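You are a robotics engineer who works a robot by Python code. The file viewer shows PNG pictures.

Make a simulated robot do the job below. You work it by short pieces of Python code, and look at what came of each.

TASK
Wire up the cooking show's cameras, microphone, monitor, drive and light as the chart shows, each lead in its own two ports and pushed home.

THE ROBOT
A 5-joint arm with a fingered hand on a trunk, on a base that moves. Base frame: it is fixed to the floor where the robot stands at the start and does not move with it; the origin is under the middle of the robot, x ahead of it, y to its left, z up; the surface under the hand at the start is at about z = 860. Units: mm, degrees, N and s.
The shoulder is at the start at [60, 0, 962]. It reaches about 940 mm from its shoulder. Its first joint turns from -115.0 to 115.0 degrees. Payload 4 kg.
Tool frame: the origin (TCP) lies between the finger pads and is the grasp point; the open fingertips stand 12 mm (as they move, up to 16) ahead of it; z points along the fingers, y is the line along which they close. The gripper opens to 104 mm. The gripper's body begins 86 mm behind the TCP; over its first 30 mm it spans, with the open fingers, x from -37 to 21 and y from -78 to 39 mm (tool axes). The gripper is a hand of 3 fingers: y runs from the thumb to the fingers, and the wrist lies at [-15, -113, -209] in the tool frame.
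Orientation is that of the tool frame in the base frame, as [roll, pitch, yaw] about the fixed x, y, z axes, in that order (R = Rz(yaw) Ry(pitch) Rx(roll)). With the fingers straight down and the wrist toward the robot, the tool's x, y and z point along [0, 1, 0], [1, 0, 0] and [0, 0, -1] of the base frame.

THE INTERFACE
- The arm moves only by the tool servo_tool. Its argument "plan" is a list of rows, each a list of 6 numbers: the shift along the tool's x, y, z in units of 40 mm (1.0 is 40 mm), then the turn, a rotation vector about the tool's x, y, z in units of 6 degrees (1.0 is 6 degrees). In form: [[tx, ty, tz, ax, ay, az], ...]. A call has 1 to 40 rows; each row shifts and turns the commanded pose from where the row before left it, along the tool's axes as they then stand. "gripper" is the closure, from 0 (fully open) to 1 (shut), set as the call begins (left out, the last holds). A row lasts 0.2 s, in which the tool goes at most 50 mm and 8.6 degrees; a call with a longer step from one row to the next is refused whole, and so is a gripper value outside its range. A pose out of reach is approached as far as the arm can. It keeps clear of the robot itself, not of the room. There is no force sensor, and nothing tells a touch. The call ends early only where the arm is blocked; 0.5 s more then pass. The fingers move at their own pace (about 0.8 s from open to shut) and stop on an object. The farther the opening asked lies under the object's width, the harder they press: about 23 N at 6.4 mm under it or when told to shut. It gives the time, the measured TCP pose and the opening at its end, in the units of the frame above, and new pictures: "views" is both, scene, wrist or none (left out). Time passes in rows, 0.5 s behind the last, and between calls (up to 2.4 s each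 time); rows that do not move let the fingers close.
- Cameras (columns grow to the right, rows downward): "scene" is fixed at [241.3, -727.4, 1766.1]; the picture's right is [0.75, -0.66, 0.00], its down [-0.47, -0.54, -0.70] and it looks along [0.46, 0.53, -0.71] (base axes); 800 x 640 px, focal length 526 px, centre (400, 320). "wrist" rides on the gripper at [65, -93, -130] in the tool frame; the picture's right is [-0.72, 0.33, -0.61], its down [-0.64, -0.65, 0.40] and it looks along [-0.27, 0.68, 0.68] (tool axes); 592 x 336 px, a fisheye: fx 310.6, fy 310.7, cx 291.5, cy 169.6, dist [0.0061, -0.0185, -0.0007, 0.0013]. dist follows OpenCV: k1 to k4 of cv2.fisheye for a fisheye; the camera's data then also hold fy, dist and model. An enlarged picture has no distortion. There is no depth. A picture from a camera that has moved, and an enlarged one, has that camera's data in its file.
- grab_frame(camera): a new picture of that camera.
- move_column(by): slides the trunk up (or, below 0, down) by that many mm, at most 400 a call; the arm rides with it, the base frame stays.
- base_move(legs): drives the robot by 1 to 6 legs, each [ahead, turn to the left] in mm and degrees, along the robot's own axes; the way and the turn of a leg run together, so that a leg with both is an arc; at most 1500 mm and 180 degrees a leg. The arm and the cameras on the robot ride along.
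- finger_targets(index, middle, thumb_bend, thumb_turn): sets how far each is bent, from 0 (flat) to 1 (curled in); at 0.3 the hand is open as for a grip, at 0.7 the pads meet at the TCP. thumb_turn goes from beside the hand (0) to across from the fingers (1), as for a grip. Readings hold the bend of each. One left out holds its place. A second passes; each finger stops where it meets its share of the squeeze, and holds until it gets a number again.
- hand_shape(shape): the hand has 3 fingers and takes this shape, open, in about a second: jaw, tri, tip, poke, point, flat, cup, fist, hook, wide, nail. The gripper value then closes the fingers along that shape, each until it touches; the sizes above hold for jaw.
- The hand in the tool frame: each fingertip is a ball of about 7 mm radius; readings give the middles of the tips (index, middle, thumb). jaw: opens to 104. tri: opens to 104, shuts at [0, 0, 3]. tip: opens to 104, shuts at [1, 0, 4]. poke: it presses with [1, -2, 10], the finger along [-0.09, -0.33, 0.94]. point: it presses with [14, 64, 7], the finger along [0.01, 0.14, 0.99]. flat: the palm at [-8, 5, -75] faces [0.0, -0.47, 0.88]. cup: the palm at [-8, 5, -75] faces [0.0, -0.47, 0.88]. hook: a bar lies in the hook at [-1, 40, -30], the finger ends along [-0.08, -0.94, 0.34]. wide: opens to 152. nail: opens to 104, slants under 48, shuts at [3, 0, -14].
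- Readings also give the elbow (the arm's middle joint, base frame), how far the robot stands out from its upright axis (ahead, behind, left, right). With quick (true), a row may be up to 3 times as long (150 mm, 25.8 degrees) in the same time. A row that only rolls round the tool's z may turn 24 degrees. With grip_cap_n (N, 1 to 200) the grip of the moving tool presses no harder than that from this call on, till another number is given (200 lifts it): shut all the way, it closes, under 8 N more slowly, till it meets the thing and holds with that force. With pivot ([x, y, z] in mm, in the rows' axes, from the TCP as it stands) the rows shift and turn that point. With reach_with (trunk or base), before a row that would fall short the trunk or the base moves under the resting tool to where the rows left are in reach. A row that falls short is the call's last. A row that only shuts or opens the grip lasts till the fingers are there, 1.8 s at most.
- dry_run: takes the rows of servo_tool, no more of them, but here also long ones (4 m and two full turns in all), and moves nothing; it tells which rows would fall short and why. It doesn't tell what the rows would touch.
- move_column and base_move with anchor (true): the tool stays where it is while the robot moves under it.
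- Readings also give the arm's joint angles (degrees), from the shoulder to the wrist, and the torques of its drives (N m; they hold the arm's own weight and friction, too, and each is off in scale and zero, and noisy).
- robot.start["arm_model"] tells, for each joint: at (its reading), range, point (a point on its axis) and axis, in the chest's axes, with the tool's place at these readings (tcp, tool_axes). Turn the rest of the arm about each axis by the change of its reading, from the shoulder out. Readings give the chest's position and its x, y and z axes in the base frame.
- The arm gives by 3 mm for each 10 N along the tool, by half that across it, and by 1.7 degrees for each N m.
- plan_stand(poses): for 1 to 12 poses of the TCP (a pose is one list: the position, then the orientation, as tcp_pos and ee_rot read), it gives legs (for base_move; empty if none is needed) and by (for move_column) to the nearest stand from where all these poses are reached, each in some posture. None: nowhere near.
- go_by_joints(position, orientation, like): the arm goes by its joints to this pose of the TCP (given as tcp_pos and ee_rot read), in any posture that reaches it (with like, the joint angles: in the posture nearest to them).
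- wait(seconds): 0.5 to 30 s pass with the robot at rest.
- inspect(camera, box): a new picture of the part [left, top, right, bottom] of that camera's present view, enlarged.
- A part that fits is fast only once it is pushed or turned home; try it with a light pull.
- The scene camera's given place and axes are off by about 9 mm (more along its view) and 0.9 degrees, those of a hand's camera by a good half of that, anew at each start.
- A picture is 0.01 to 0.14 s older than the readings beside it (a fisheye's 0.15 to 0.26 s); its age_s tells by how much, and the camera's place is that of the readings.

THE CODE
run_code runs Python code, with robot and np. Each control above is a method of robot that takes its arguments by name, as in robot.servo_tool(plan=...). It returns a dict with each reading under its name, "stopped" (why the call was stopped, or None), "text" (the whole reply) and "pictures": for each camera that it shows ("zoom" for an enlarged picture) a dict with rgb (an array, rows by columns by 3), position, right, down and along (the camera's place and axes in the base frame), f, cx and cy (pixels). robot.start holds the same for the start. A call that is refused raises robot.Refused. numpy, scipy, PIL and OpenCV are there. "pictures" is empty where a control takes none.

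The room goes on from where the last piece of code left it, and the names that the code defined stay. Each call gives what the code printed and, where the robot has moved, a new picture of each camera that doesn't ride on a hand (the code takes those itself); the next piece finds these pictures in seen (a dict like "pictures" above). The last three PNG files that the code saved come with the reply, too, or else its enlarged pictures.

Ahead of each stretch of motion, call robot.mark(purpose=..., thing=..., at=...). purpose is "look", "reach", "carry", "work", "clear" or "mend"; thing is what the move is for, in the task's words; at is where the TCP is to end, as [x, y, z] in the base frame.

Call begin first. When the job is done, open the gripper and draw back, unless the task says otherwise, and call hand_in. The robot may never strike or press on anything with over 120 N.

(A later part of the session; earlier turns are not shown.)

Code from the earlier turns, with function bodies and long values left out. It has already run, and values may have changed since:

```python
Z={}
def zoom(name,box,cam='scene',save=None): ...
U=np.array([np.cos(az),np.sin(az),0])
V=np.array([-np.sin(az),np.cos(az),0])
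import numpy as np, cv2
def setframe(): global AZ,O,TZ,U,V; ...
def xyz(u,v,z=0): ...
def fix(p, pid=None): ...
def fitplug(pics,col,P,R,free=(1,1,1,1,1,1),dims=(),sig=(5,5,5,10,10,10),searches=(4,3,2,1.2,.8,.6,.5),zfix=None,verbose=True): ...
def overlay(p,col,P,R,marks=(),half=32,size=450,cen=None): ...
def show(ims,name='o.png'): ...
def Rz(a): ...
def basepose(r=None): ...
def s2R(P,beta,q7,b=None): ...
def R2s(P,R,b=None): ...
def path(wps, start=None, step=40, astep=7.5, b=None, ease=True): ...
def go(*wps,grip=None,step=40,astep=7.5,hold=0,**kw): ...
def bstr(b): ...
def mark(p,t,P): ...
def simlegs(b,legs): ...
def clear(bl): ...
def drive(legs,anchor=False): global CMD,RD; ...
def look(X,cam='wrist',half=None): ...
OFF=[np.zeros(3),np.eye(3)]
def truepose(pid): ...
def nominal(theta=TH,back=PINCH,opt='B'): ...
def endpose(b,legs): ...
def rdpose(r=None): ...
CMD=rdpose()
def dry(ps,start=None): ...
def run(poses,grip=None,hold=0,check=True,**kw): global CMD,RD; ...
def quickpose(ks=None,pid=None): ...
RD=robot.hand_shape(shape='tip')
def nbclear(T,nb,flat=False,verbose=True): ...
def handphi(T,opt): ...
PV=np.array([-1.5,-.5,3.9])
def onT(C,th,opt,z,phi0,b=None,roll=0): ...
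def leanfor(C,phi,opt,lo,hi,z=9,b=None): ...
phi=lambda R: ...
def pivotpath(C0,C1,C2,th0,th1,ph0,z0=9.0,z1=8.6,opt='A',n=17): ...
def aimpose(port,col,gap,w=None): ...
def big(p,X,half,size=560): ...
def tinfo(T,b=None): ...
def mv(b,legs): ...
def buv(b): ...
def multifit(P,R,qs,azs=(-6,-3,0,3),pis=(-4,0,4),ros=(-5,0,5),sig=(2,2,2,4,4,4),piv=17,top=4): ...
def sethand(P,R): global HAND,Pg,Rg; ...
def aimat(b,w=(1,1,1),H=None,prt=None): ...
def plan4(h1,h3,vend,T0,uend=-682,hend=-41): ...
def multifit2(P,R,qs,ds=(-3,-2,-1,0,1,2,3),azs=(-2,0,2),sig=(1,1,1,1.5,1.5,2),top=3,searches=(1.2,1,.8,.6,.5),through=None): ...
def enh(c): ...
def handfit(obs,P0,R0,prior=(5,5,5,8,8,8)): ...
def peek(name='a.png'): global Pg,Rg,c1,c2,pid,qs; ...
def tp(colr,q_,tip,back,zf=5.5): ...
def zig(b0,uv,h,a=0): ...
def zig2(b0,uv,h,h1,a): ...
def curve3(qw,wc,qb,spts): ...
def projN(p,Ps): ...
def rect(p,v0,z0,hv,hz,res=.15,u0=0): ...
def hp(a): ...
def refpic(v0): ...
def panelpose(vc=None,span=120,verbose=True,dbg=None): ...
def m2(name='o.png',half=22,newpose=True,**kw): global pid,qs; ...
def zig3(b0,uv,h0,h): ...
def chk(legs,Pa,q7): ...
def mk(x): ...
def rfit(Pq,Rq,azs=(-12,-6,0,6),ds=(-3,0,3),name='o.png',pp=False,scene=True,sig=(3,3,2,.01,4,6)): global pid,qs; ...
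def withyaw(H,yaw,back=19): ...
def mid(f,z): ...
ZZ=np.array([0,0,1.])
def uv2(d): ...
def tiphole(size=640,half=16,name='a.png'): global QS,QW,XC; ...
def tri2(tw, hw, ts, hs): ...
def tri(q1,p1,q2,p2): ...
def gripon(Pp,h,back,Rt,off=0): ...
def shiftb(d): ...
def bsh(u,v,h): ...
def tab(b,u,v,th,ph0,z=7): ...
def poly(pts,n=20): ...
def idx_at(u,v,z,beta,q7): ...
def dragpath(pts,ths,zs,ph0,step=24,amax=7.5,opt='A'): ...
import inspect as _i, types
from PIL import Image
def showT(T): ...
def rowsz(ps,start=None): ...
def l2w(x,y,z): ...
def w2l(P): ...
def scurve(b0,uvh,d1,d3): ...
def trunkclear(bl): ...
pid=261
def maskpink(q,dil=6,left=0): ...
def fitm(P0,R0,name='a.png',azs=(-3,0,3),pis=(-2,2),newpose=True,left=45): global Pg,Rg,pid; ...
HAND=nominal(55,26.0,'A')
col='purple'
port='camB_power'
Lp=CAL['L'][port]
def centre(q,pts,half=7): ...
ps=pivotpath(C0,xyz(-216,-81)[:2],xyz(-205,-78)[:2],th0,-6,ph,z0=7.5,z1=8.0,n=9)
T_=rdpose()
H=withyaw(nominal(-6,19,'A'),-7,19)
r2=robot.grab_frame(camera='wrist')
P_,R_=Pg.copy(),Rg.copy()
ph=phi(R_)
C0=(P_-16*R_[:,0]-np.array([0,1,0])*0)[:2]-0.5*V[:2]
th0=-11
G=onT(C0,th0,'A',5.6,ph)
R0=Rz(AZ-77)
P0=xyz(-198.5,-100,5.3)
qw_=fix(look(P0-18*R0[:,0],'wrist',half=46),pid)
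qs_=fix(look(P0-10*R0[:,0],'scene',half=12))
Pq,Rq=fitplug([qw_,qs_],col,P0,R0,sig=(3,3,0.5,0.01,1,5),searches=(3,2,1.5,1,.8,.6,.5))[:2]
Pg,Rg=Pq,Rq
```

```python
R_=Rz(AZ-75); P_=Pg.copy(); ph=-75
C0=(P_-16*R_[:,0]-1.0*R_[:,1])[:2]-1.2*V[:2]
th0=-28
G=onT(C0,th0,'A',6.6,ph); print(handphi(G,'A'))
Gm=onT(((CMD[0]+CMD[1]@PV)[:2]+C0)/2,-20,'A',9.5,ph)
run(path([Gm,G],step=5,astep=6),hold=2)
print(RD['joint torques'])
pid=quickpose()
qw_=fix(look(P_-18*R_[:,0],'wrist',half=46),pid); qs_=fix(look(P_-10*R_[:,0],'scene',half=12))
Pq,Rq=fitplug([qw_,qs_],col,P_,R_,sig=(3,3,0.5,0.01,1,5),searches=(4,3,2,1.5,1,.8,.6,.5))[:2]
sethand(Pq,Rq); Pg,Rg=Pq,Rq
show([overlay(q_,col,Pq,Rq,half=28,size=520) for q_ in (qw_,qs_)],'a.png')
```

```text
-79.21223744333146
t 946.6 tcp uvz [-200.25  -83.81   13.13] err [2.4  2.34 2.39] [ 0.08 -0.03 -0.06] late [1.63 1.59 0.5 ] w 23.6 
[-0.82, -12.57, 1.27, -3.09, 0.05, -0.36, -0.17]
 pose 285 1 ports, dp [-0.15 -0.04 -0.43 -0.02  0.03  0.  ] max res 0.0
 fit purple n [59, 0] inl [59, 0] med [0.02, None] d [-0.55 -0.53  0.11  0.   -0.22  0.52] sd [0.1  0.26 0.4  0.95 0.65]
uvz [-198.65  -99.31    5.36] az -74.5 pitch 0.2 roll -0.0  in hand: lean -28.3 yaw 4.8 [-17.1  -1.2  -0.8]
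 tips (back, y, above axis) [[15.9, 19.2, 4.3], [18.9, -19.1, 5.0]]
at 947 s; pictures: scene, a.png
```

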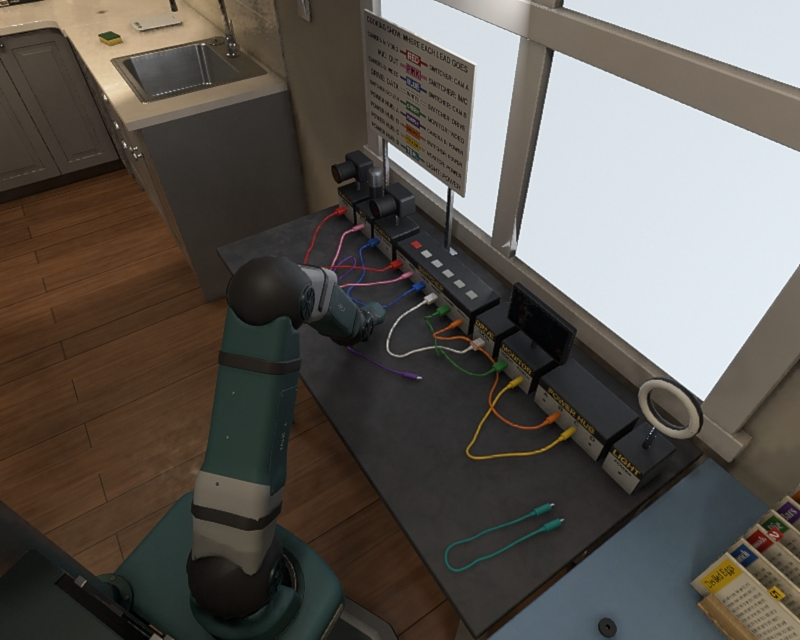

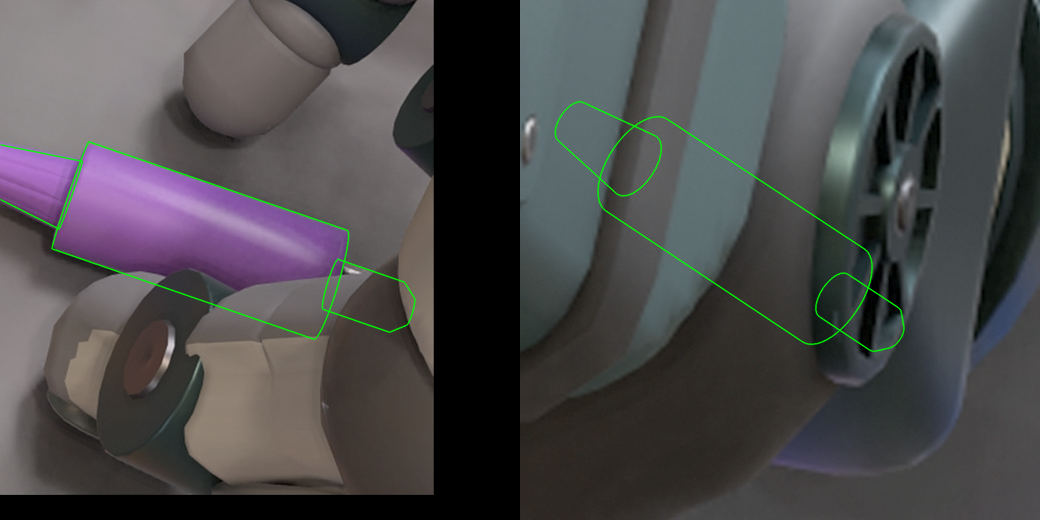

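```python
T=(CMD[0]+1.3*Rg[:,0]-1.6*ZZ,CMD[1])
run([T]*4,grip=1.0,grip_cap_n=3.5,hold=1)
print(RD['joint torques'],RD['fingertips'])
C0=(CMD[0]+CMD[1]@PV)[:2]; ph=handphi(CMD,'A')
ps=pivotpath(C0,xyz(-206,-78)[:2],xyz(-208,-62)[:2],th0,53,ph,z0=5.8,z1=6.2,n=20)
print(rowsz(ps)[0].max(),tinfo(ps[-1]),handphi(ps[-1],'A'),dry(ps))
mark('work','purple lead, first plug (turn it toward its port)',ps[-1][0])
run(ps,grip_cap_n=3.5,hold=2)
T_=rdpose(); H=withyaw(nominal(53,20,'A'),-4,20)
rfit(T_[0]+T_[1]@H[0],T_[1]@H[1],name='a.png',azs=(-8,0,8),pp=False,scene=True,sig=(3,3,1.5,0.01,4,6))
print(RD['joint torques'])
```

```text
t 948.1 tcp uvz [-201.37  -84.48   12.26] err [0.93 2.92 3.11] [-0.    0.12 -0.02] late [ 0.65 -0.07 -1.17] w 6.6 
[-0.7, -10.4, 1.21, -2.74, 0.05, -0.11, -0.17] [[0.9, 8.2, 4.2], [-9.2, -2.4, -51.1], [1.3, -13.8, 3.2]]
7.1 tcp [-212.  -62.    7.] D 427 ok True q [-23.  39. 117. -37. -66.] beta 61 cam [-341. -173.   35.] 7.370894248309895 every row is in reach
t 952.6 tcp uvz [-211.89  -61.77    9.7 ] err [0.16 0.25 2.35] [ 0.33 -0.08  0.05] late [-0.31 -0.6  -0.74] w 0.8 
 pose 286 0 ports, dp [0. 0. 0. 0. 0. 0.] max res 0.0
   n [24, 48] inl [17, 46] med [0.06, 0.07] uvz [-187.79  -67.02    5.69] az -2.3 pitch -0.6 roll 0.3
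   n [24, 48] inl [17, 46] med [0.06, 0.08] uvz [-187.79  -67.05    5.73] az -2.2 pitch -0.5 roll 0.3
uvz [-187.79  -67.02    5.69] az -2.3 pitch -0.6 roll 0.3  in hand: lean 53.6 yaw -9.7 [-10.8  -8.3  21. ]
 tips (back, y, above axis) [[22.0, 13.2, 0.3], [20.0, -4.6, 1.2]]
[[0.9, 4.9, 4.6], [-9.1, -3.9, -53.7], [0.7, -12.9, 3.3]] [0.7, 0.98, 0.69, 1.0] 0.8
[-2.23, -9.74, 1.31, -2.3, 0.08, 0.13, 0.04]
at 953 s; pictures: scene, a.png
```

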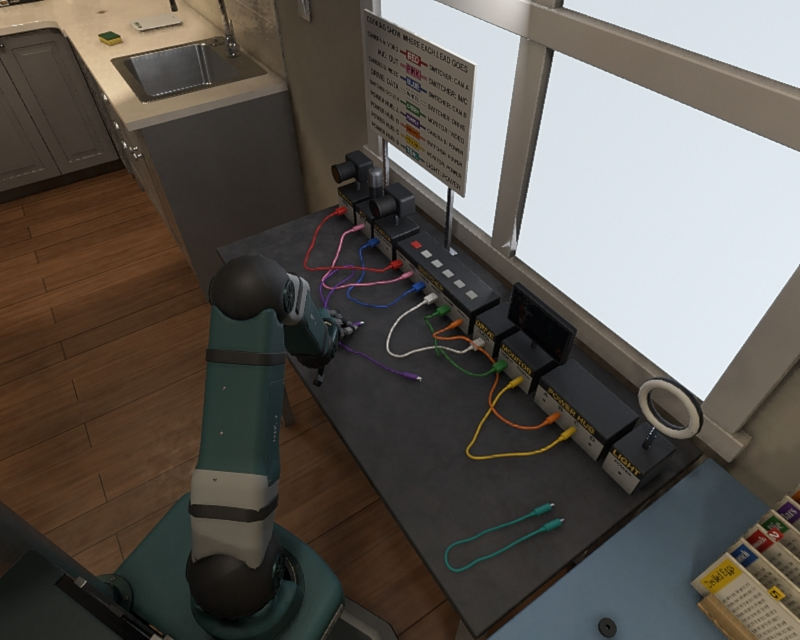

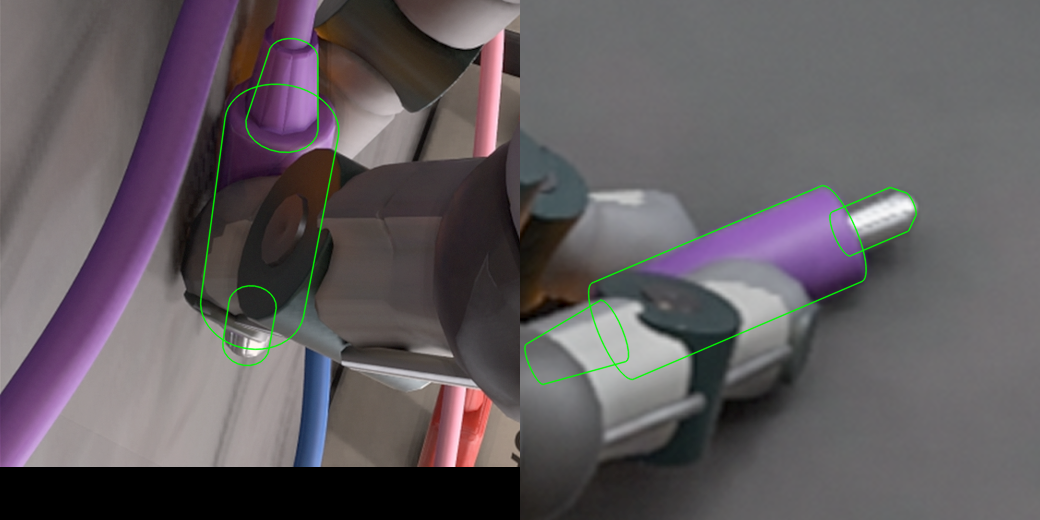

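```python
mark('carry','purple lead, plug to camera B power',Lp)
run([(CMD[0]+k*ZZ,CMD[1]) for k in (2.5,5,11,20)],grip=1.0,grip_cap_n=6.5,hold=2)
T_=rdpose()
rfit(T_[0]+T_[1]@HAND[0]+1.5*V,T_[1]@HAND[1],name='a.png',azs=(-5,0,5),pp=False,scene=True,sig=(3,3,2,0.01,5,6))
print(RD['joint torques'])
r2=robot.grab_frame(camera='wrist')
Image.fromarray(r2['pictures']['wrist']['rgb']).resize((1184,672)).save('/tmp/w.png')
```

```text
t 953.9 tcp uvz [-211.75  -60.89   27.36] err [0.3  1.13 0.01] [0.12 0.11 0.06] late [-0.55  0.83 -0.18] w 3.3 
 pose 287 0 ports, dp [0. 0. 0. 0. 0. 0.] max res 0.0
   n [38, 54] inl [38, 48] med [0.09, 0.08] uvz [-188.64  -65.42   22.23] az -7.3 pitch 2.4 roll 0.1
   n [38, 54] inl [38, 48] med [0.09, 0.08] uvz [-188.62  -65.36   22.16] az -7.1 pitch 2.2 roll 0.2
uvz [-188.64  -65.42   22.23] az -7.3 pitch 2.4 roll 0.1  in hand: lean 50.4 yaw -14.7 [-9.4 -7.5 20.9]
 tips (back, y, above axis) [[22.5, 14.4, 3.3], [19.2, -3.4, 2.1]]
[[0.5, 6.9, 3.8], [-7.7, -2.4, -54.2], [2.2, -10.9, 3.6]] [0.69, 0.98, 0.67, 1.0] 3.3
[-0.13, -12.85, 1.41, -3.49, 0.07, -0.68, -0.11]
at 954 s; pictures: scene, a.png, w.png
```

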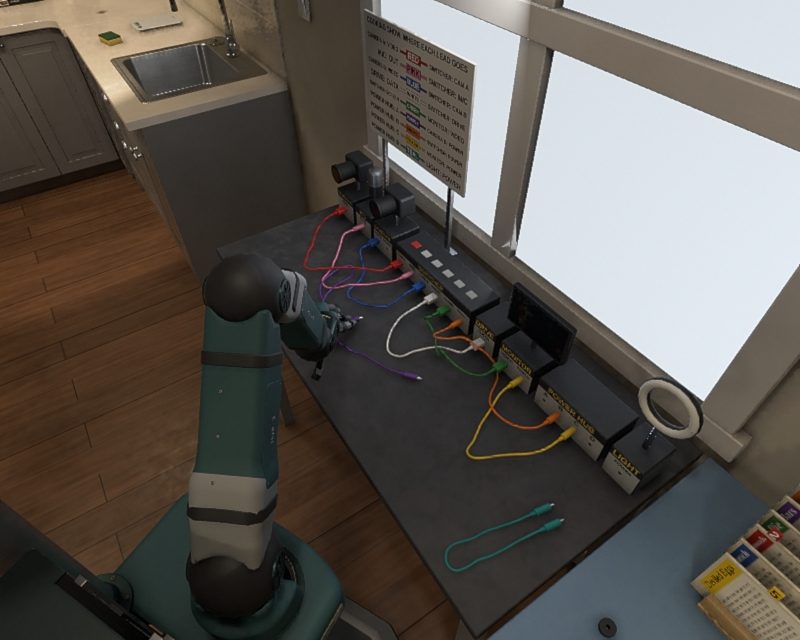

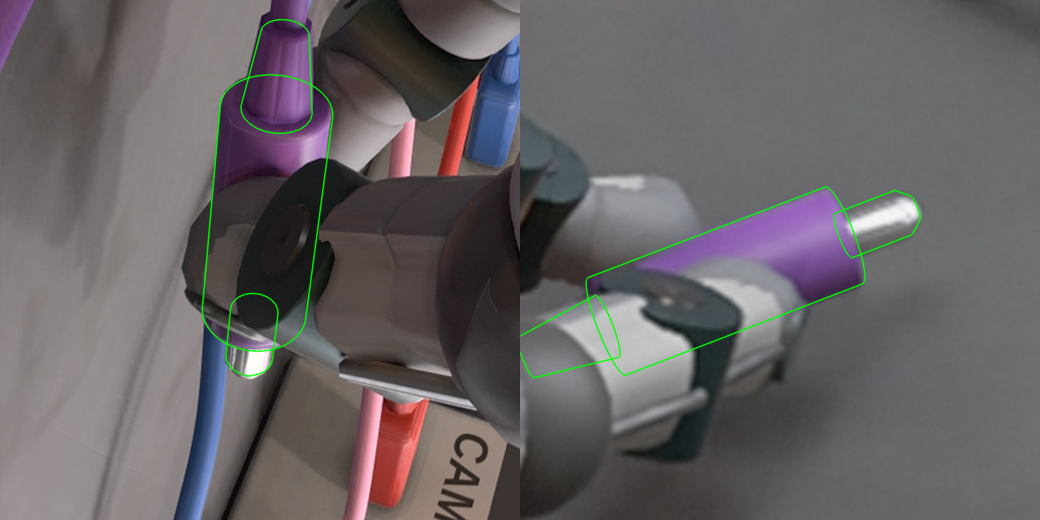

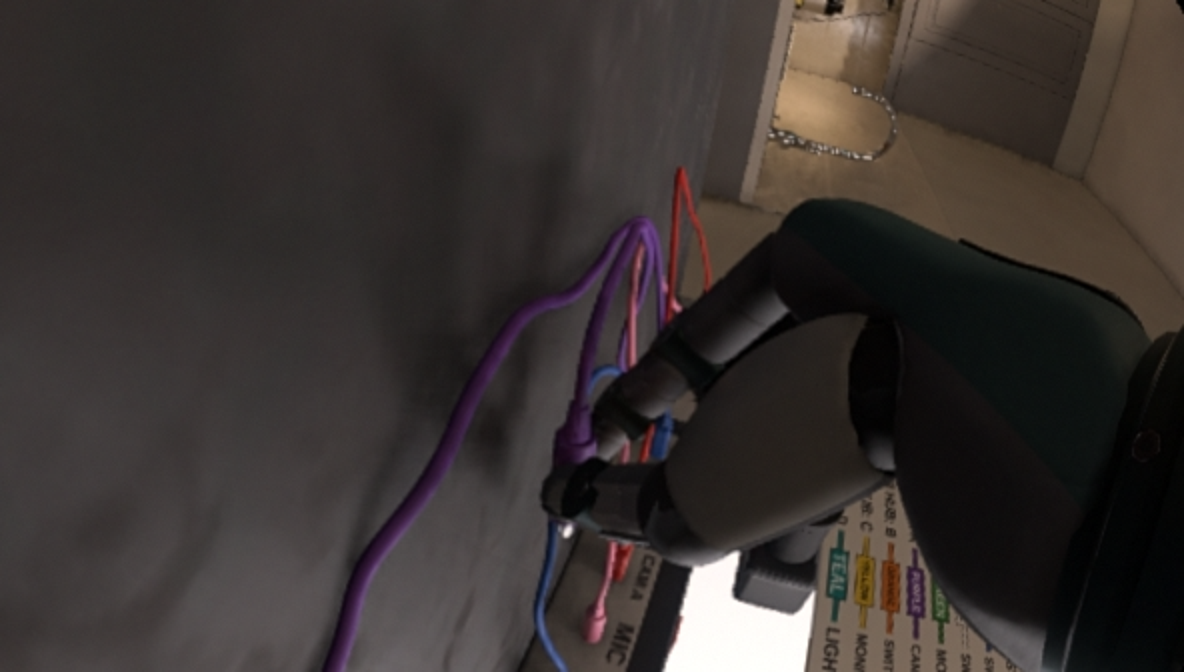

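```python
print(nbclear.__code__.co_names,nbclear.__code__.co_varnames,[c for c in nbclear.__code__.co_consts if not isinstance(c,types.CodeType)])
for w in [(1,0.03,0.03),(1,0.3,0.3),(1,1,1)]:
    T=aimpose(port,col,-9,w); print(w,tinfo(T),'roll of y',round(np.degrees(np.arcsin(T[1][2,1])),1))
    try: print(nbclear(T,'camB_video',flat=True))
    except Exception as e: print(e)
```

```text
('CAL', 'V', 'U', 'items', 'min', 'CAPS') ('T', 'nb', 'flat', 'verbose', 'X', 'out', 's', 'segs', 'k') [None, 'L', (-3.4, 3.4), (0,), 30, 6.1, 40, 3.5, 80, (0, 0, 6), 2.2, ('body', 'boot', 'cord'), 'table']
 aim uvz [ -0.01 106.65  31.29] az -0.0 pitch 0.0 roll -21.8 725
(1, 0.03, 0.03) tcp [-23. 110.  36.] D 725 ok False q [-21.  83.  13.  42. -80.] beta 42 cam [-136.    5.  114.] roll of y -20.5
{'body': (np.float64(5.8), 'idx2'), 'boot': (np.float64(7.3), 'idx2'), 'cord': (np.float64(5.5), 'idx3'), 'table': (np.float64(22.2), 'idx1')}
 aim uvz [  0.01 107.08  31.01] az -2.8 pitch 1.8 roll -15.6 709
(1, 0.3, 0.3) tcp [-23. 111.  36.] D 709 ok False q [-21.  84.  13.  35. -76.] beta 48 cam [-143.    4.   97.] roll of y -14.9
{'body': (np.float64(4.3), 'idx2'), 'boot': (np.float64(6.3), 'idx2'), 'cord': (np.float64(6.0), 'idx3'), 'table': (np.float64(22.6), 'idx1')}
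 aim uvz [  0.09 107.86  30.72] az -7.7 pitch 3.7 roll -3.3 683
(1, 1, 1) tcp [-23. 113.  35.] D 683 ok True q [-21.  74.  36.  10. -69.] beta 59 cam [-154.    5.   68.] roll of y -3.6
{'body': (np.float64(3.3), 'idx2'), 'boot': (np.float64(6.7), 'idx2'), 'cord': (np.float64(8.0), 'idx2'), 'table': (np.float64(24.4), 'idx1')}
at 954 s; pictures: none, as the robot has not moved
```

```python
b0=basepose()
for legs in ([[42,0]],[[45,4]],[[50,6]]):
    b1=endpose(b0,legs); print(legs,bstr(b1),clear(simlegs(b0,legs)),trunkclear([b1]),aimat(b1,w=(1,.03,.03),H=HAND,prt=port),aimat(b1,w=(1,.3,.3),H=HAND,prt=port))
```

```text
[[42, 0]] u -637 v -528 head 27.3 z 1075 18.814944336902613 90.38734305157101 ('uvz [ -0.01 106.65  31.29] az -0.0 pitch 0.0 roll -20.3', 683, array([-22.,  71.,  36.,  30., -78.]), array([-136.,    3.,  111.])) ('uvz [  0.01 107.07  31.03] az -2.7 pitch 1.7 roll -14.2', 666, array([-22.,  67.,  47.,  17., -75.]), array([-143.,    2.,   95.]))
[[45, 4]] u -635 v -525 head 31.3 z 1075 15.908269247633143 87.4989476025786 ('uvz [ -0.01 106.65  31.29] az -0.0 pitch 0.0 roll -20.7', 679, array([-18.,  69.,  39.,  29., -79.]), array([-136.,    3.,  112.])) ('uvz [  0.01 107.07  31.02] az -2.7 pitch 1.7 roll -14.6', 663, array([-18.,  66.,  49.,  17., -75.]), array([-143.,    2.,   96.]))
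[[50, 6]] u -631 v -522 head 33.3 z 1075 8.794590325055918 83.42396558605475 ('uvz [ -0.01 106.65  31.29] az -0.0 pitch 0.0 roll -20.8', 674, array([-16.,  67.,  43.,  27., -79.]), array([-136.,    3.,  112.])) ('uvz [  0.01 107.07  31.02] az -2.7 pitch 1.7 roll -14.7', 657, array([-16.,  64.,  52.,  15., -75.]), array([-143.,    2.,   96.]))
at 954 s; pictures: none, as the robot has not moved
```

```python
be,q7_,_,_=R2s(*CMD)
P1_=xyz(-165,20,78)
go((xyz(-205,-45,55),s2R(xyz(-205,-45,55),be-3,q7_-2)),(P1_,s2R(P1_,be-8,q7_-6)),step=25)
drive([[42,0]])
OFF[0]*=0;OFF[1]=np.eye(3)
wr=(1,0.15,0.15)
T=aimpose(port,col,13,wr); print(tinfo(T))
P2_=T[0]-24*U-6*V+22*ZZ; be,q7_,_,_=R2s(*T)
ps=path([(P2_,s2R(P2_,be,q7_)),T],step=20); print(len(ps),dry(ps))
run(ps,hold=3)
m2('a.png')
```

```text
t 955.6 tcp uvz [-165.95   20.79   77.33] err [-0.95  0.79 -0.67] [0.13 0.1  0.14] late [ 0.2   0.62 -1.8 ] w 1.3 
t 957.1 planned u -637 v -528 head 27.2 z 1075 | got u -635 v -528 head 27.2 z 1076 | clear 19 tcp [-128.42   40.86   77.72] 
 aim uvz [-22.01 106.7   31.26] az -0.3 pitch 0.2 roll -17.8 661
tcp [-45. 110.  36.] D 661 ok True q [-24.  64.  50.  20. -76.] beta 45 cam [-159.   -0.  106.]
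8 every row is in reach
t 959.5 tcp uvz [-45.6  108.66  37.08] err [-0.33 -1.56  0.61] [ 0.05  0.05 -0.02] late [-1.39 -0.59 -1.05] w 0.0 
 panel pose 288 8 patches, dp [0.47 0.06 1.04] [-0.05 -0.    0.01] rms 0.25 | ports: pose 288 1 ports, dp [ 0.59 -0.43  0.91 -0.   -0.01 -0.  ] max res 0.1
   n [0, 0] inl [0, 0] med [None, None] uvz [-24.06 102.57  34.  ] az -2.4 pitch 0.2 roll -17.8
   n [0, 0] inl [0, 0] med [None, None] uvz [-24.04 103.45  34.  ] az -0.4 pitch 0.2 roll -17.8
uvz [-24.06 102.57  34.  ] az -2.4 pitch 0.2 roll -17.8  in hand: lean 51.1 yaw -16.6 [-7.8 -9.7 18.5]
 tips (back, y, above axis) [[20.1, 14.3, 2.9], [16.6, 4.4, 4.0]]
TIP [-15.06  -4.45   2.74] [-0.43, -19.52, 1.33, -5.2, 0.06, -0.56, -0.12]
at 959 s; pictures: scene, a.png
```

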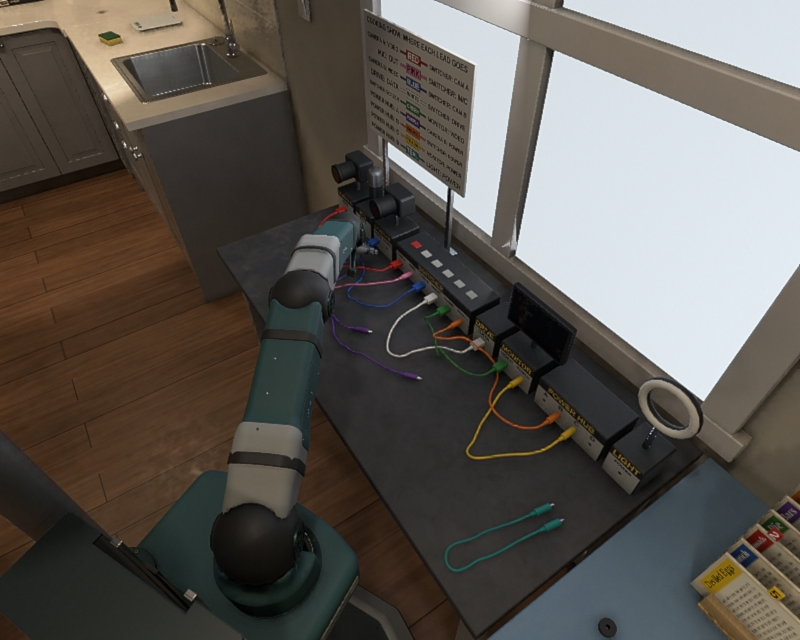

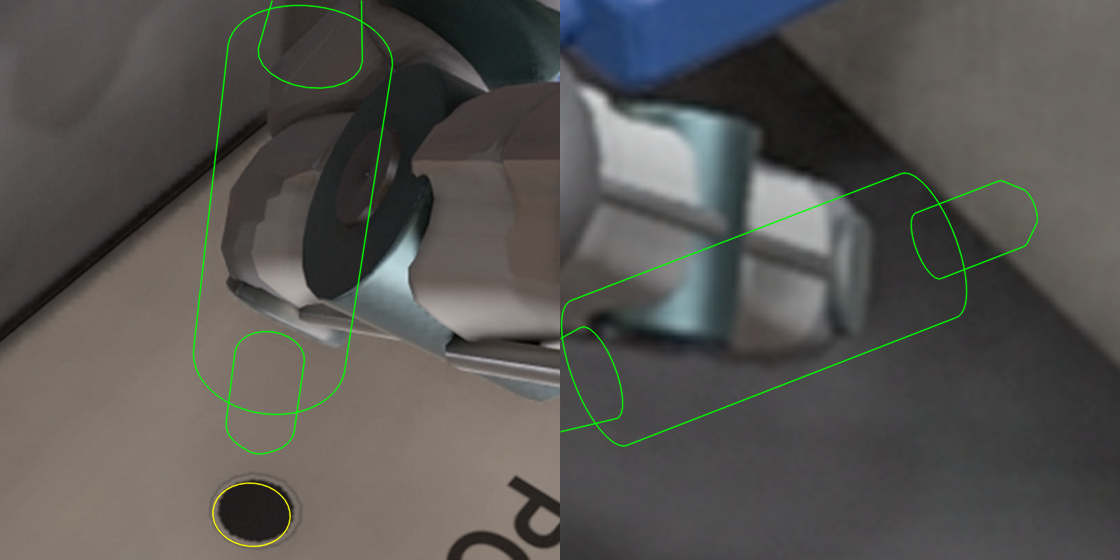

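```python
zoom('pu',[310,290,430,390]); Image.fromarray(Z['pu']['rgb']).save('/tmp/b.png')
```

```text
at 959 s; pictures: pu.png, b.png
```

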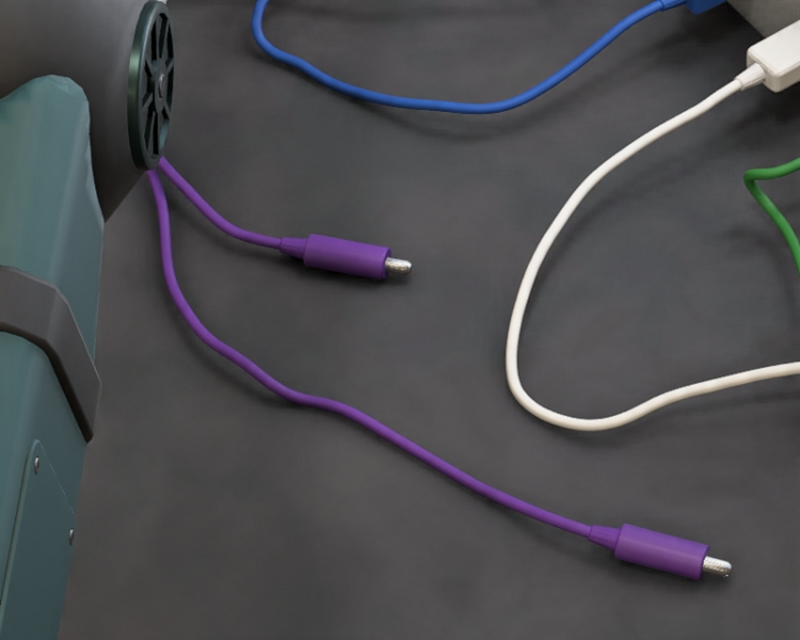

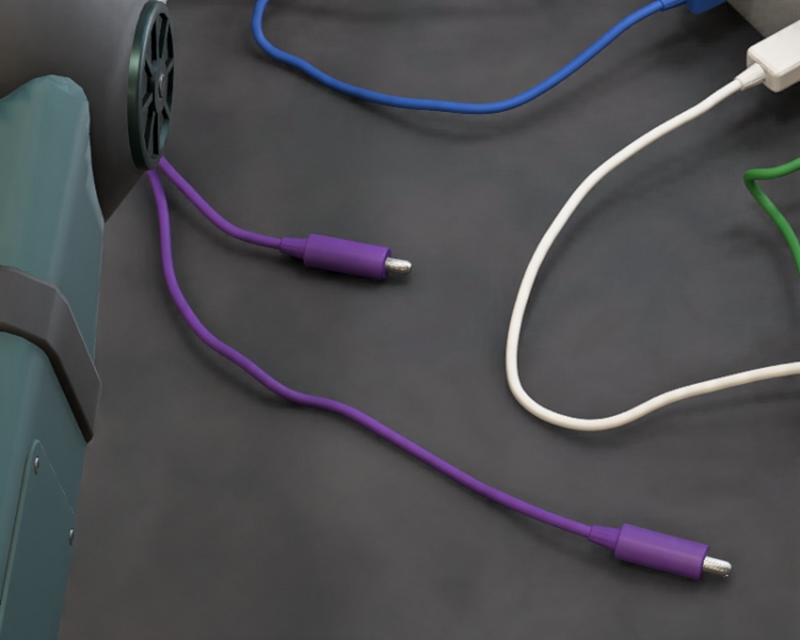

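```python
qs=fix(Z['pu'])
PA,RA,oa=tp('purple',qs,(410,267),(306,250),zf=5.6)
ph=phi(RA); C0=(PA-13.5*RA[:,0])[:2]
th0=leanfor(C0,ph-5,'A',-25,30); G=onT(C0,th0,'A',6.8,ph); print(th0,tinfo(G))
mark('mend','purple lead, pick the slipped plug up again',G[0])
be,q7_,_,_=R2s(*CMD)
Pm=CMD[0]-20*U-5*V+30*ZZ; Pn=xyz(-125,25,82)
Ga=(G[0]+22*ZZ,G[1])
ps=path([(Pm,s2R(Pm,be,q7_+3)),(Pn,s2R(Pn,be-4,q7_+35)),Ga],step=32,astep=8); print(len(ps),dry(ps))
run(ps,grip=0.78,hold=2)
def wfit(P0,R0,name='a.png',scene=True,sig=(3,3,0.5,0.01,1,5),newpose=True,searches=(4,3,2,1.5,1,.8,.6,.5)):
    global pid,Pg,Rg
    if newpose: pid=quickpose()
    qq=[fix(look(P0-18*R0[:,0],'wrist',half=46),pid)]+([fix(look(P0-10*R0[:,0],'scene',half=12))] if scene else [])
    Pg,Rg=fitplug(qq,col,P0,R0,sig=sig,searches=searches)[:2]
    sethand(Pg,Rg); ft=np.array(RD['fingertips']); print(' tips apart %.1f'%(ft[0,1]-ft[2,1]),RD['joint torques'])
    show([overlay(q_,col,Pg,Rg,half=28,size=520) for q_ in qq],name)
wfit(PA,RA)
```

```text
purple uvz [-184.76  -98.16    5.72] az -48.1 pitch 0.4 roll 0.0
-5.931434182486102 tcp [-194.  -87.   11.] D 449 ok True q [-17.  32. 112.  -2.  10.] beta 37 cam [-299. -103.  147.]
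14 every row is in reach
t 962.7 tcp uvz [-193.09  -85.37   34.11] err [0.95 1.58 1.28] [ 0.07 -0.13 -0.09] late [-0.4   1.98  0.37] w 22.9 
 pose 289 1 ports, dp [ 0.71 -0.95  0.59  0.03 -0.04 -0.09] max res 0.2
 fit purple n [54, 60] inl [52, 60] med [0.04, 0.04] d [ 0.42 -1.05  1.04  0.   -0.46 -0.16] sd [0.11 0.13 0.19 0.8  0.6 ]
uvz [-185.3   -99.2     6.89] az -48.2 pitch 0.9 roll 0.0  in hand: lean -6.8 yaw 5.0 [-17.4  -2.3  26.2]
 tips (back, y, above axis) [[13.3, 20.6, 23.7], [16.5, -17.8, 24.1]]
 tips apart 38.4 [0.02, -12.37, 1.46, -4.44, 0.05, -0.41, -0.14]
at 963 s; pictures: scene, a.png
```

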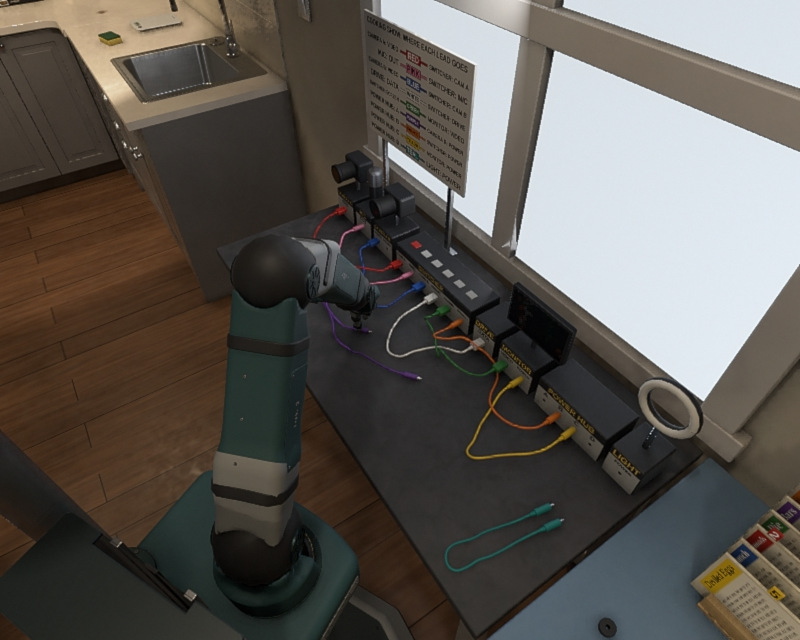

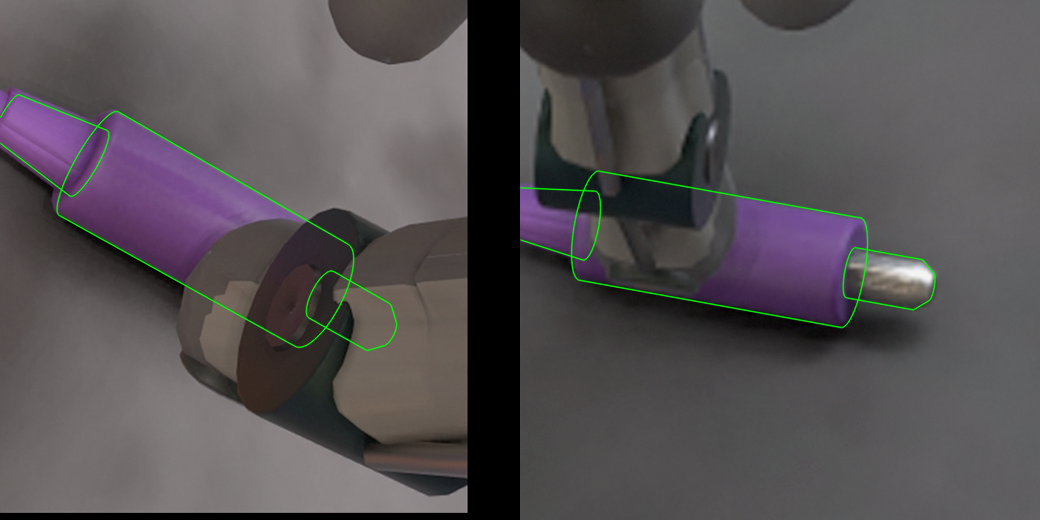

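```python
T=(CMD[0]+1.8*Rg[:,0]-1.4*Rg[:,1]-23.3*ZZ,CMD[1])
go(T,step=9,hold=1)
print(RD['joint torques'])
run([CMD]*3,grip=1.0,grip_cap_n=3.5,hold=1)
wfit(Pg,Rg,sig=(2,2,0.7,0.01,2,4),searches=(2.5,2,1.5,1,.8,.6,.5))
```

```text
t 964.1 tcp uvz [-193.24  -89.67   11.9 ] err [ 0.64 -0.44  2.34] [ 0.09 -0.11 -0.12] late [ 0.76  1.02 -0.74] w 22.9 
[-0.62, -12.51, 1.26, -4.06, 0.06, -0.38, -0.09]
t 965.6 tcp uvz [-193.27  -89.67   11.98] err [ 0.62 -0.45  2.42] [ 0.09 -0.1  -0.11] late [ 0.84  1.03 -0.66] w 6.7 
 pose 290 1 ports, dp [ 0.34 -0.41  0.38  0.02 -0.02 -0.04] max res 0.1
 fit purple n [51, 32] inl [50, 32] med [0.08, 0.09] d [-0.1  -1.34  0.21  0.   -2.39 -2.22] sd [0.15 0.29 0.4  1.5  1.13]
uvz [-186.82 -100.38    7.72] az -50.5 pitch 3.2 roll 0.1  in hand: lean -9.1 yaw 2.8 [-12.3  -1.4   3.4]
 tips (back, y, above axis) [[11.8, 11.4, 1.4], [13.0, -11.0, 2.6]]
 tips apart 22.4 [-0.25, -12.85, 1.28, -3.9, 0.07, -0.48, -0.08]
at 966 s; pictures: scene, a.png
```

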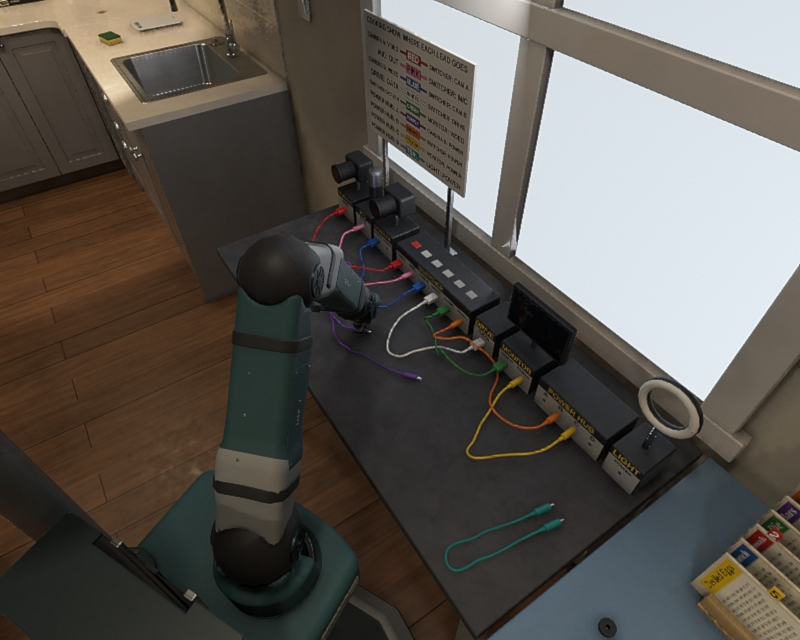

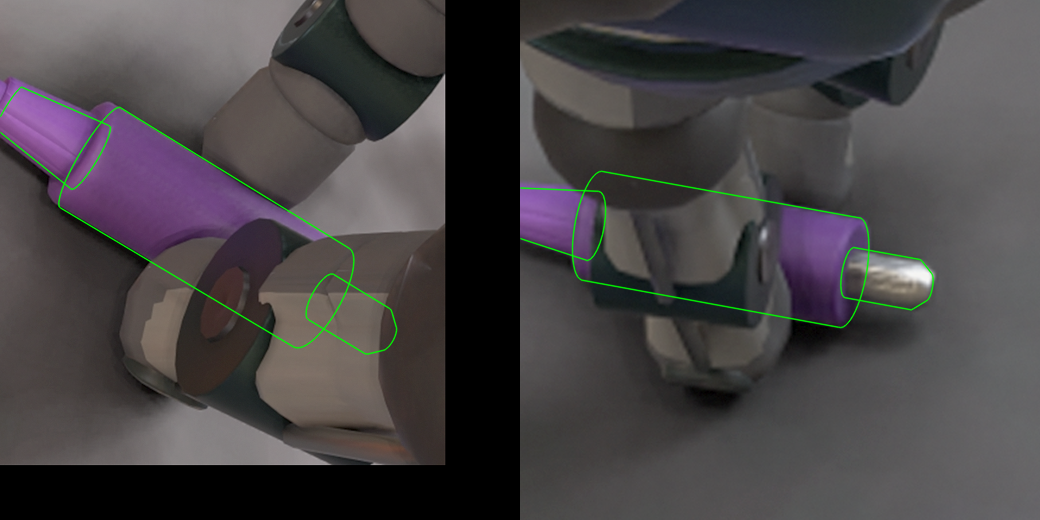

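```python
C0=(CMD[0]+CMD[1]@PV)[:2]; ph=handphi(CMD,'A')
ps=pivotpath(C0,C0+4*V[:2]-1*U[:2],C0+10*V[:2]-2*U[:2],th0,52,ph,z0=6.8,z1=7.6,n=13)
print(rowsz(ps)[0].max(),tinfo(ps[-1]),handphi(ps[-1],'A'),dry(ps))
mark('work','purple lead, first plug (turn it toward its port)',ps[-1][0])
run(ps,grip_cap_n=3.5,hold=2)
T_=rdpose(); H=withyaw(nominal(52,15,'A'),-4,15)
wfit(T_[0]+T_[1]@H[0],T_[1]@H[1],sig=(3,3,1.5,0.01,4,6))
print(RD['fingertips'])
```

```text
7.8 tcp [-200.  -80.    9.] D 383 ok True q [-23.  35. 126. -41. -65.] beta 60 cam [-330. -190.   39.] 6.574559617408681 every row is in reach
t 968.7 tcp uvz [-200.56  -80.43   10.96] err [-0.91 -0.07  2.14] [-0.22 -0.26  0.22] late [-2.08  1.32 -0.38] w 6.1 
 pose 291 0 ports, dp [0. 0. 0. 0. 0. 0.] max res 0.0
 fit purple n [54, 27] inl [52, 23] med [0.08, 0.03] d [ -2.7   -0.6   -0.91   0.    -0.41 -10.54] sd [0.16 0.09 0.07 0.39 0.55]
uvz [-185.38  -83.66    5.8 ] az -7.7 pitch 0.7 roll -0.1  in hand: lean 51.6 yaw -14.5 [-4.9 -5.  14.8]
 tips (back, y, above axis) [[14.7, 12.4, 2.2], [11.0, -4.1, 5.0]]
 tips apart 16.5 [-0.6, -10.15, 1.39, -2.16, 0.05, -0.14, -0.05]
[[0.8, 7.4, 4.0], [-9.0, -3.7, -52.6], [-1.1, -9.1, 2.0]]
at 969 s; pictures: scene, a.png
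```

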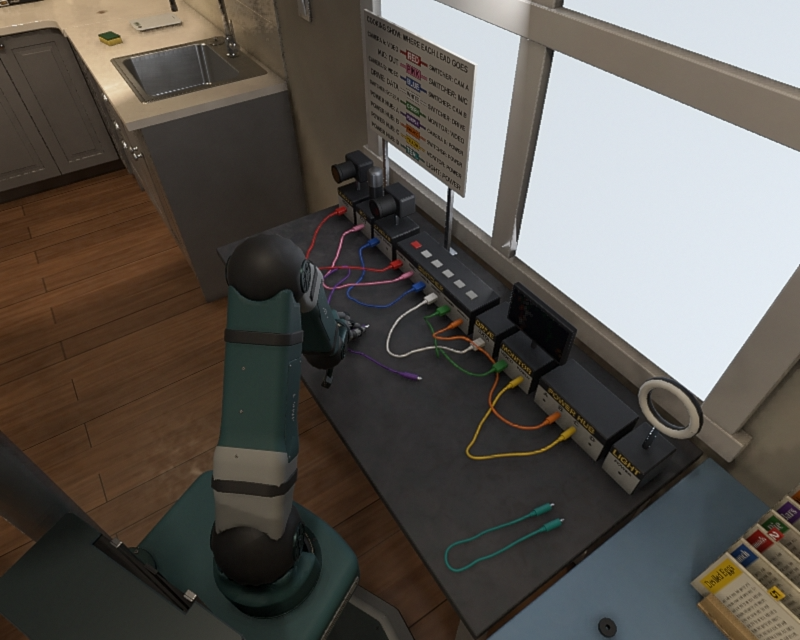

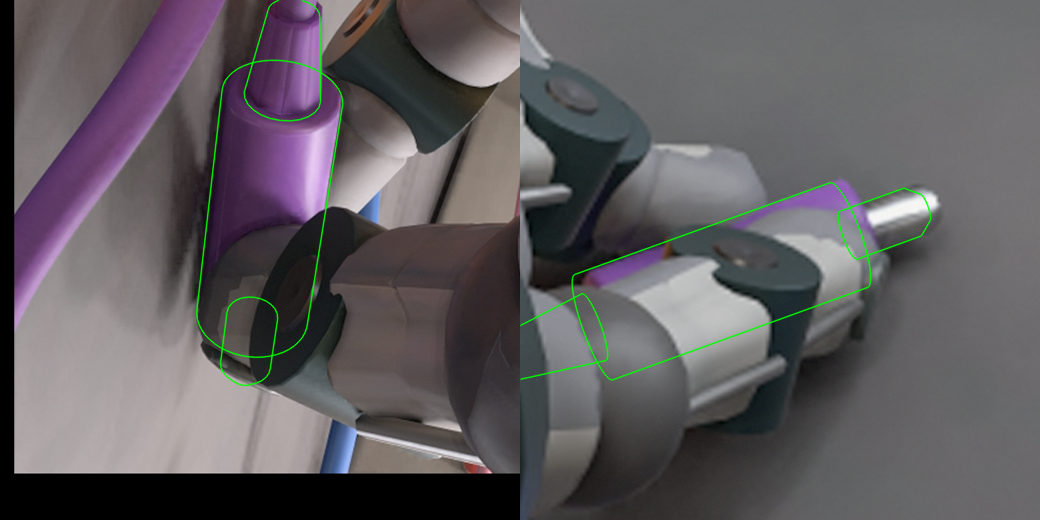

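```python
mark('mend','purple lead, seat the pinch lower',CMD[0])
T=(CMD[0]-2.0*U-0.8*V-2.2*ZZ,CMD[1])
run([CMD,T,T],grip=0.84,hold=0)
print(RD['joint torques'],RD['fingertips'])
run([CMD]*3,grip=1.0,grip_cap_n=4,hold=1)
wfit(Pg,Rg,sig=(3,3,1.0,0.01,3,8))
print(RD['fingertips'])
```

```text
t 970.6 tcp uvz [-201.75  -82.      7.86] err [-0.1  -0.84  1.24] [ 0.18 -0.32  0.07] late [-1.41 -1.18 -1.57] w 15.5 
[-1.41, -9.87, 1.4, -1.49, 0.06, 0.06, 0.03] [[-0.6, 13.4, 4.2], [-7.2, -4.3, -54.1], [-0.6, -13.8, 2.6]]
t 971.9 tcp uvz [-202.28  -79.18    9.58] err [-0.63  1.98  2.96] [ 0.3  -0.36  0.16] late [-0.9   2.1   0.05] w 11.8 
 pose 292 0 ports, dp [0. 0. 0. 0. 0. 0.] max res 0.0
 fit purple n [39, 48] inl [37, 48] med [0.09, 0.02] d [  2.01   0.82   0.42   0.     0.09 -13.32] sd [0.08 0.1  0.09 0.53 0.6 ]
uvz [-184.14  -86.48    6.22] az -21.1 pitch 0.6 roll 0.0  in hand: lean 51.5 yaw -27.8 [-7.8 -9.4 15.6]
 tips (back, y, above axis) [[23.1, 22.0, 0.5], [12.6, -1.8, 2.3]]
 tips apart 23.8 [0.39, -9.62, 1.2, -1.34, 0.07, 0.14, -0.02]
[[0.8, 12.6, 4.0], [-7.9, -2.4, -53.4], [-0.2, -11.2, 2.3]]
at 972 s; pictures: scene, a.png
```

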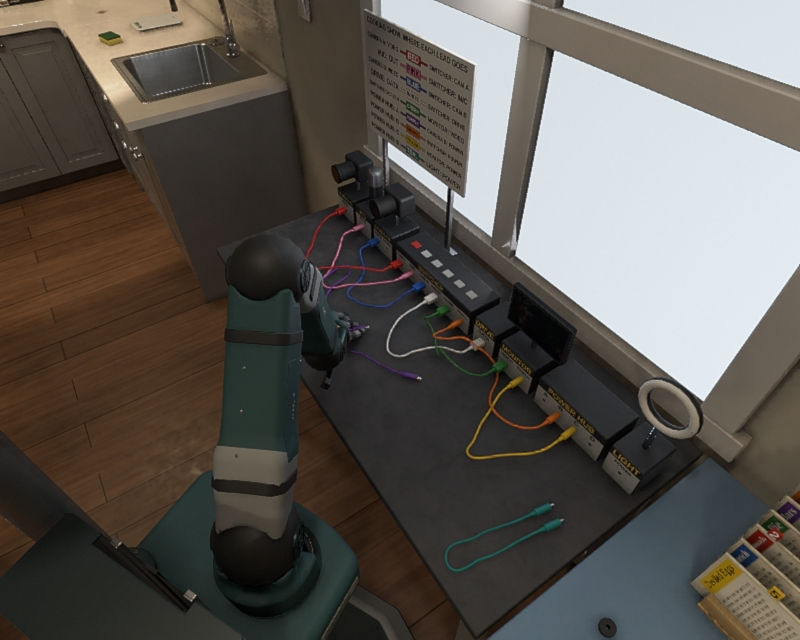

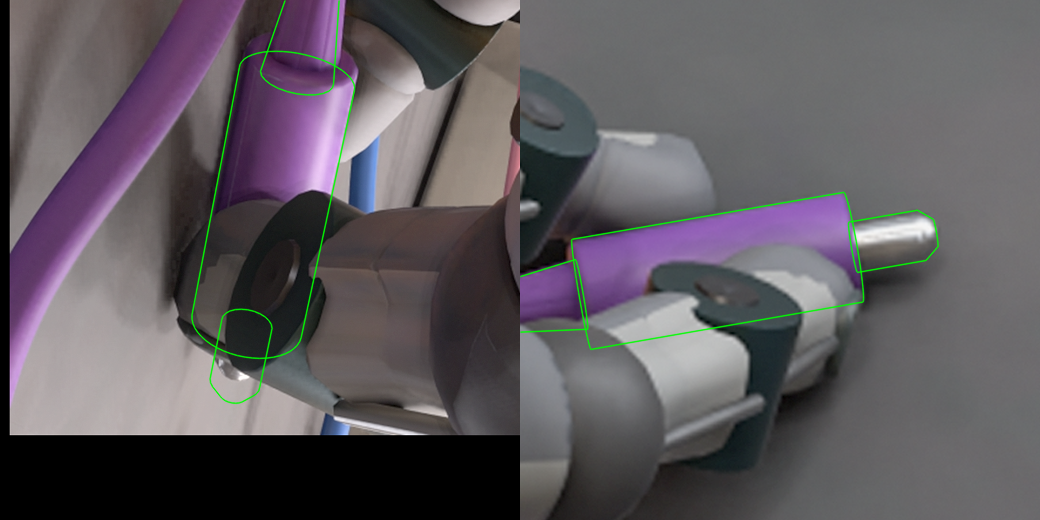

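```python
P_,R_=Pg.copy(),Rz(AZ-25); ph=-25
C0=(P_-14.5*R_[:,0])[:2]-0.7*V[:2]
th0=leanfor(C0,ph-2,'A',0,45); G=onT(C0,th0,'A',6.0,ph); print(th0,handphi(G,'A'))
Gm=onT(C0,40,'A',9.5,ph); Gn=onT(C0,th0+4,'A',9.5,ph)
run([CMD]+path([Gm,Gn,G],step=5,astep=7.5),grip=0.78,hold=2)
wfit(P_,R_,sig=(3,3,0.6,0.01,1,8))
```

```text
12.080722424346966 -27.0011957011576
t 975.4 tcp uvz [-199.75  -78.49   11.13] err [-0.66  1.08  1.63] [ 0.27  0.03 -0.19] late [-0.7   0.82 -0.71] w 23.6 
 pose 293 0 ports, dp [0. 0. 0. 0. 0. 0.] max res 0.0
 fit purple n [17, 7] inl [13, 5] med [0.17, 0.03] d [-0.32 -3.92 -0.54  0.   -0.23  3.46] sd [0.12 0.26 0.28 0.95 1.02]
uvz [-185.73  -89.07    5.74] az -21.5 pitch 0.2 roll -0.0  in hand: lean 11.7 yaw 5.7 [-15.8  -3.    8.8]
 tips (back, y, above axis) [[14.2, 20.8, 2.0], [17.5, -15.7, 2.5]]
 tips apart 36.5 [-0.04, -10.78, 1.27, -3.35, 0.08, -0.2, -0.13]
at 975 s; pictures: scene, a.png
```

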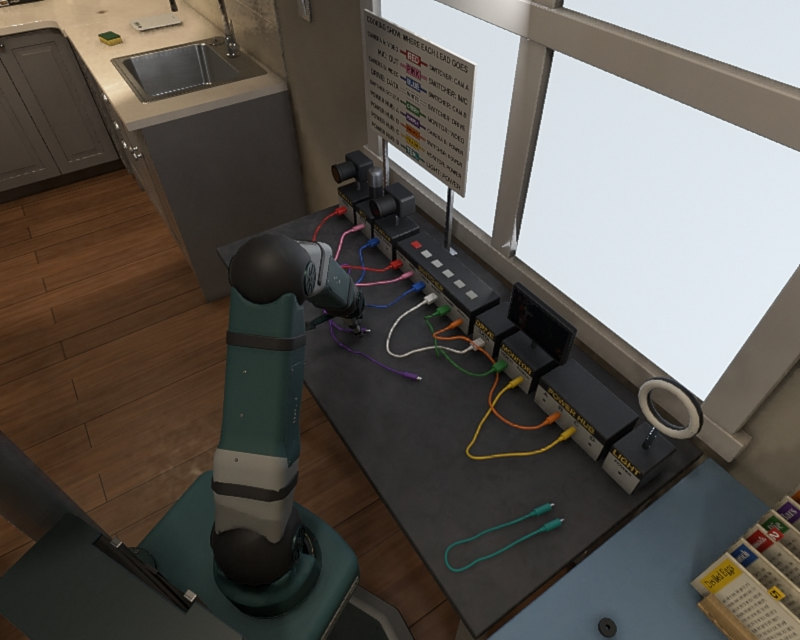

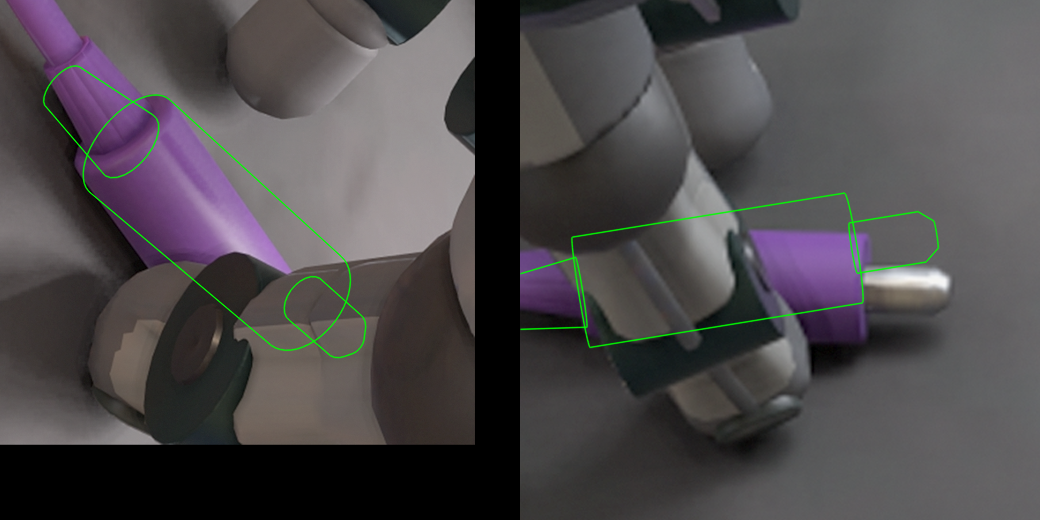

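```python
wfit(xyz(-186.5,-94,5.7),Rz(AZ-38),sig=(3,3,0.6,0.01,1,6),newpose=False)
print(np.round(Rg.T@(truepose(pid)[0]+truepose(pid)[1]@PV-Pg),1))
```

```text
fit purple n [33, 33] inl [25, 28] med [0.21, 0.12] d [-0.45 -2.31 -0.31  0.   -0.21  5.35] sd [0.14 0.43 0.49 0.93 0.89]
uvz [-187.47  -94.4     5.44] az -32.7 pitch 0.2 roll -0.0  in hand: lean 11.7 yaw -5.5 [-16.6  -8.6   9.3]
 tips (back, y, above axis) [[19.7, 26.4, 2.2], [15.9, -10.1, 2.8]]
 tips apart 36.5 [-0.04, -10.78, 1.27, -3.35, 0.08, -0.2, -0.13]
[-16.6   6.5   2.2]
at 975 s; pictures: a.png
```

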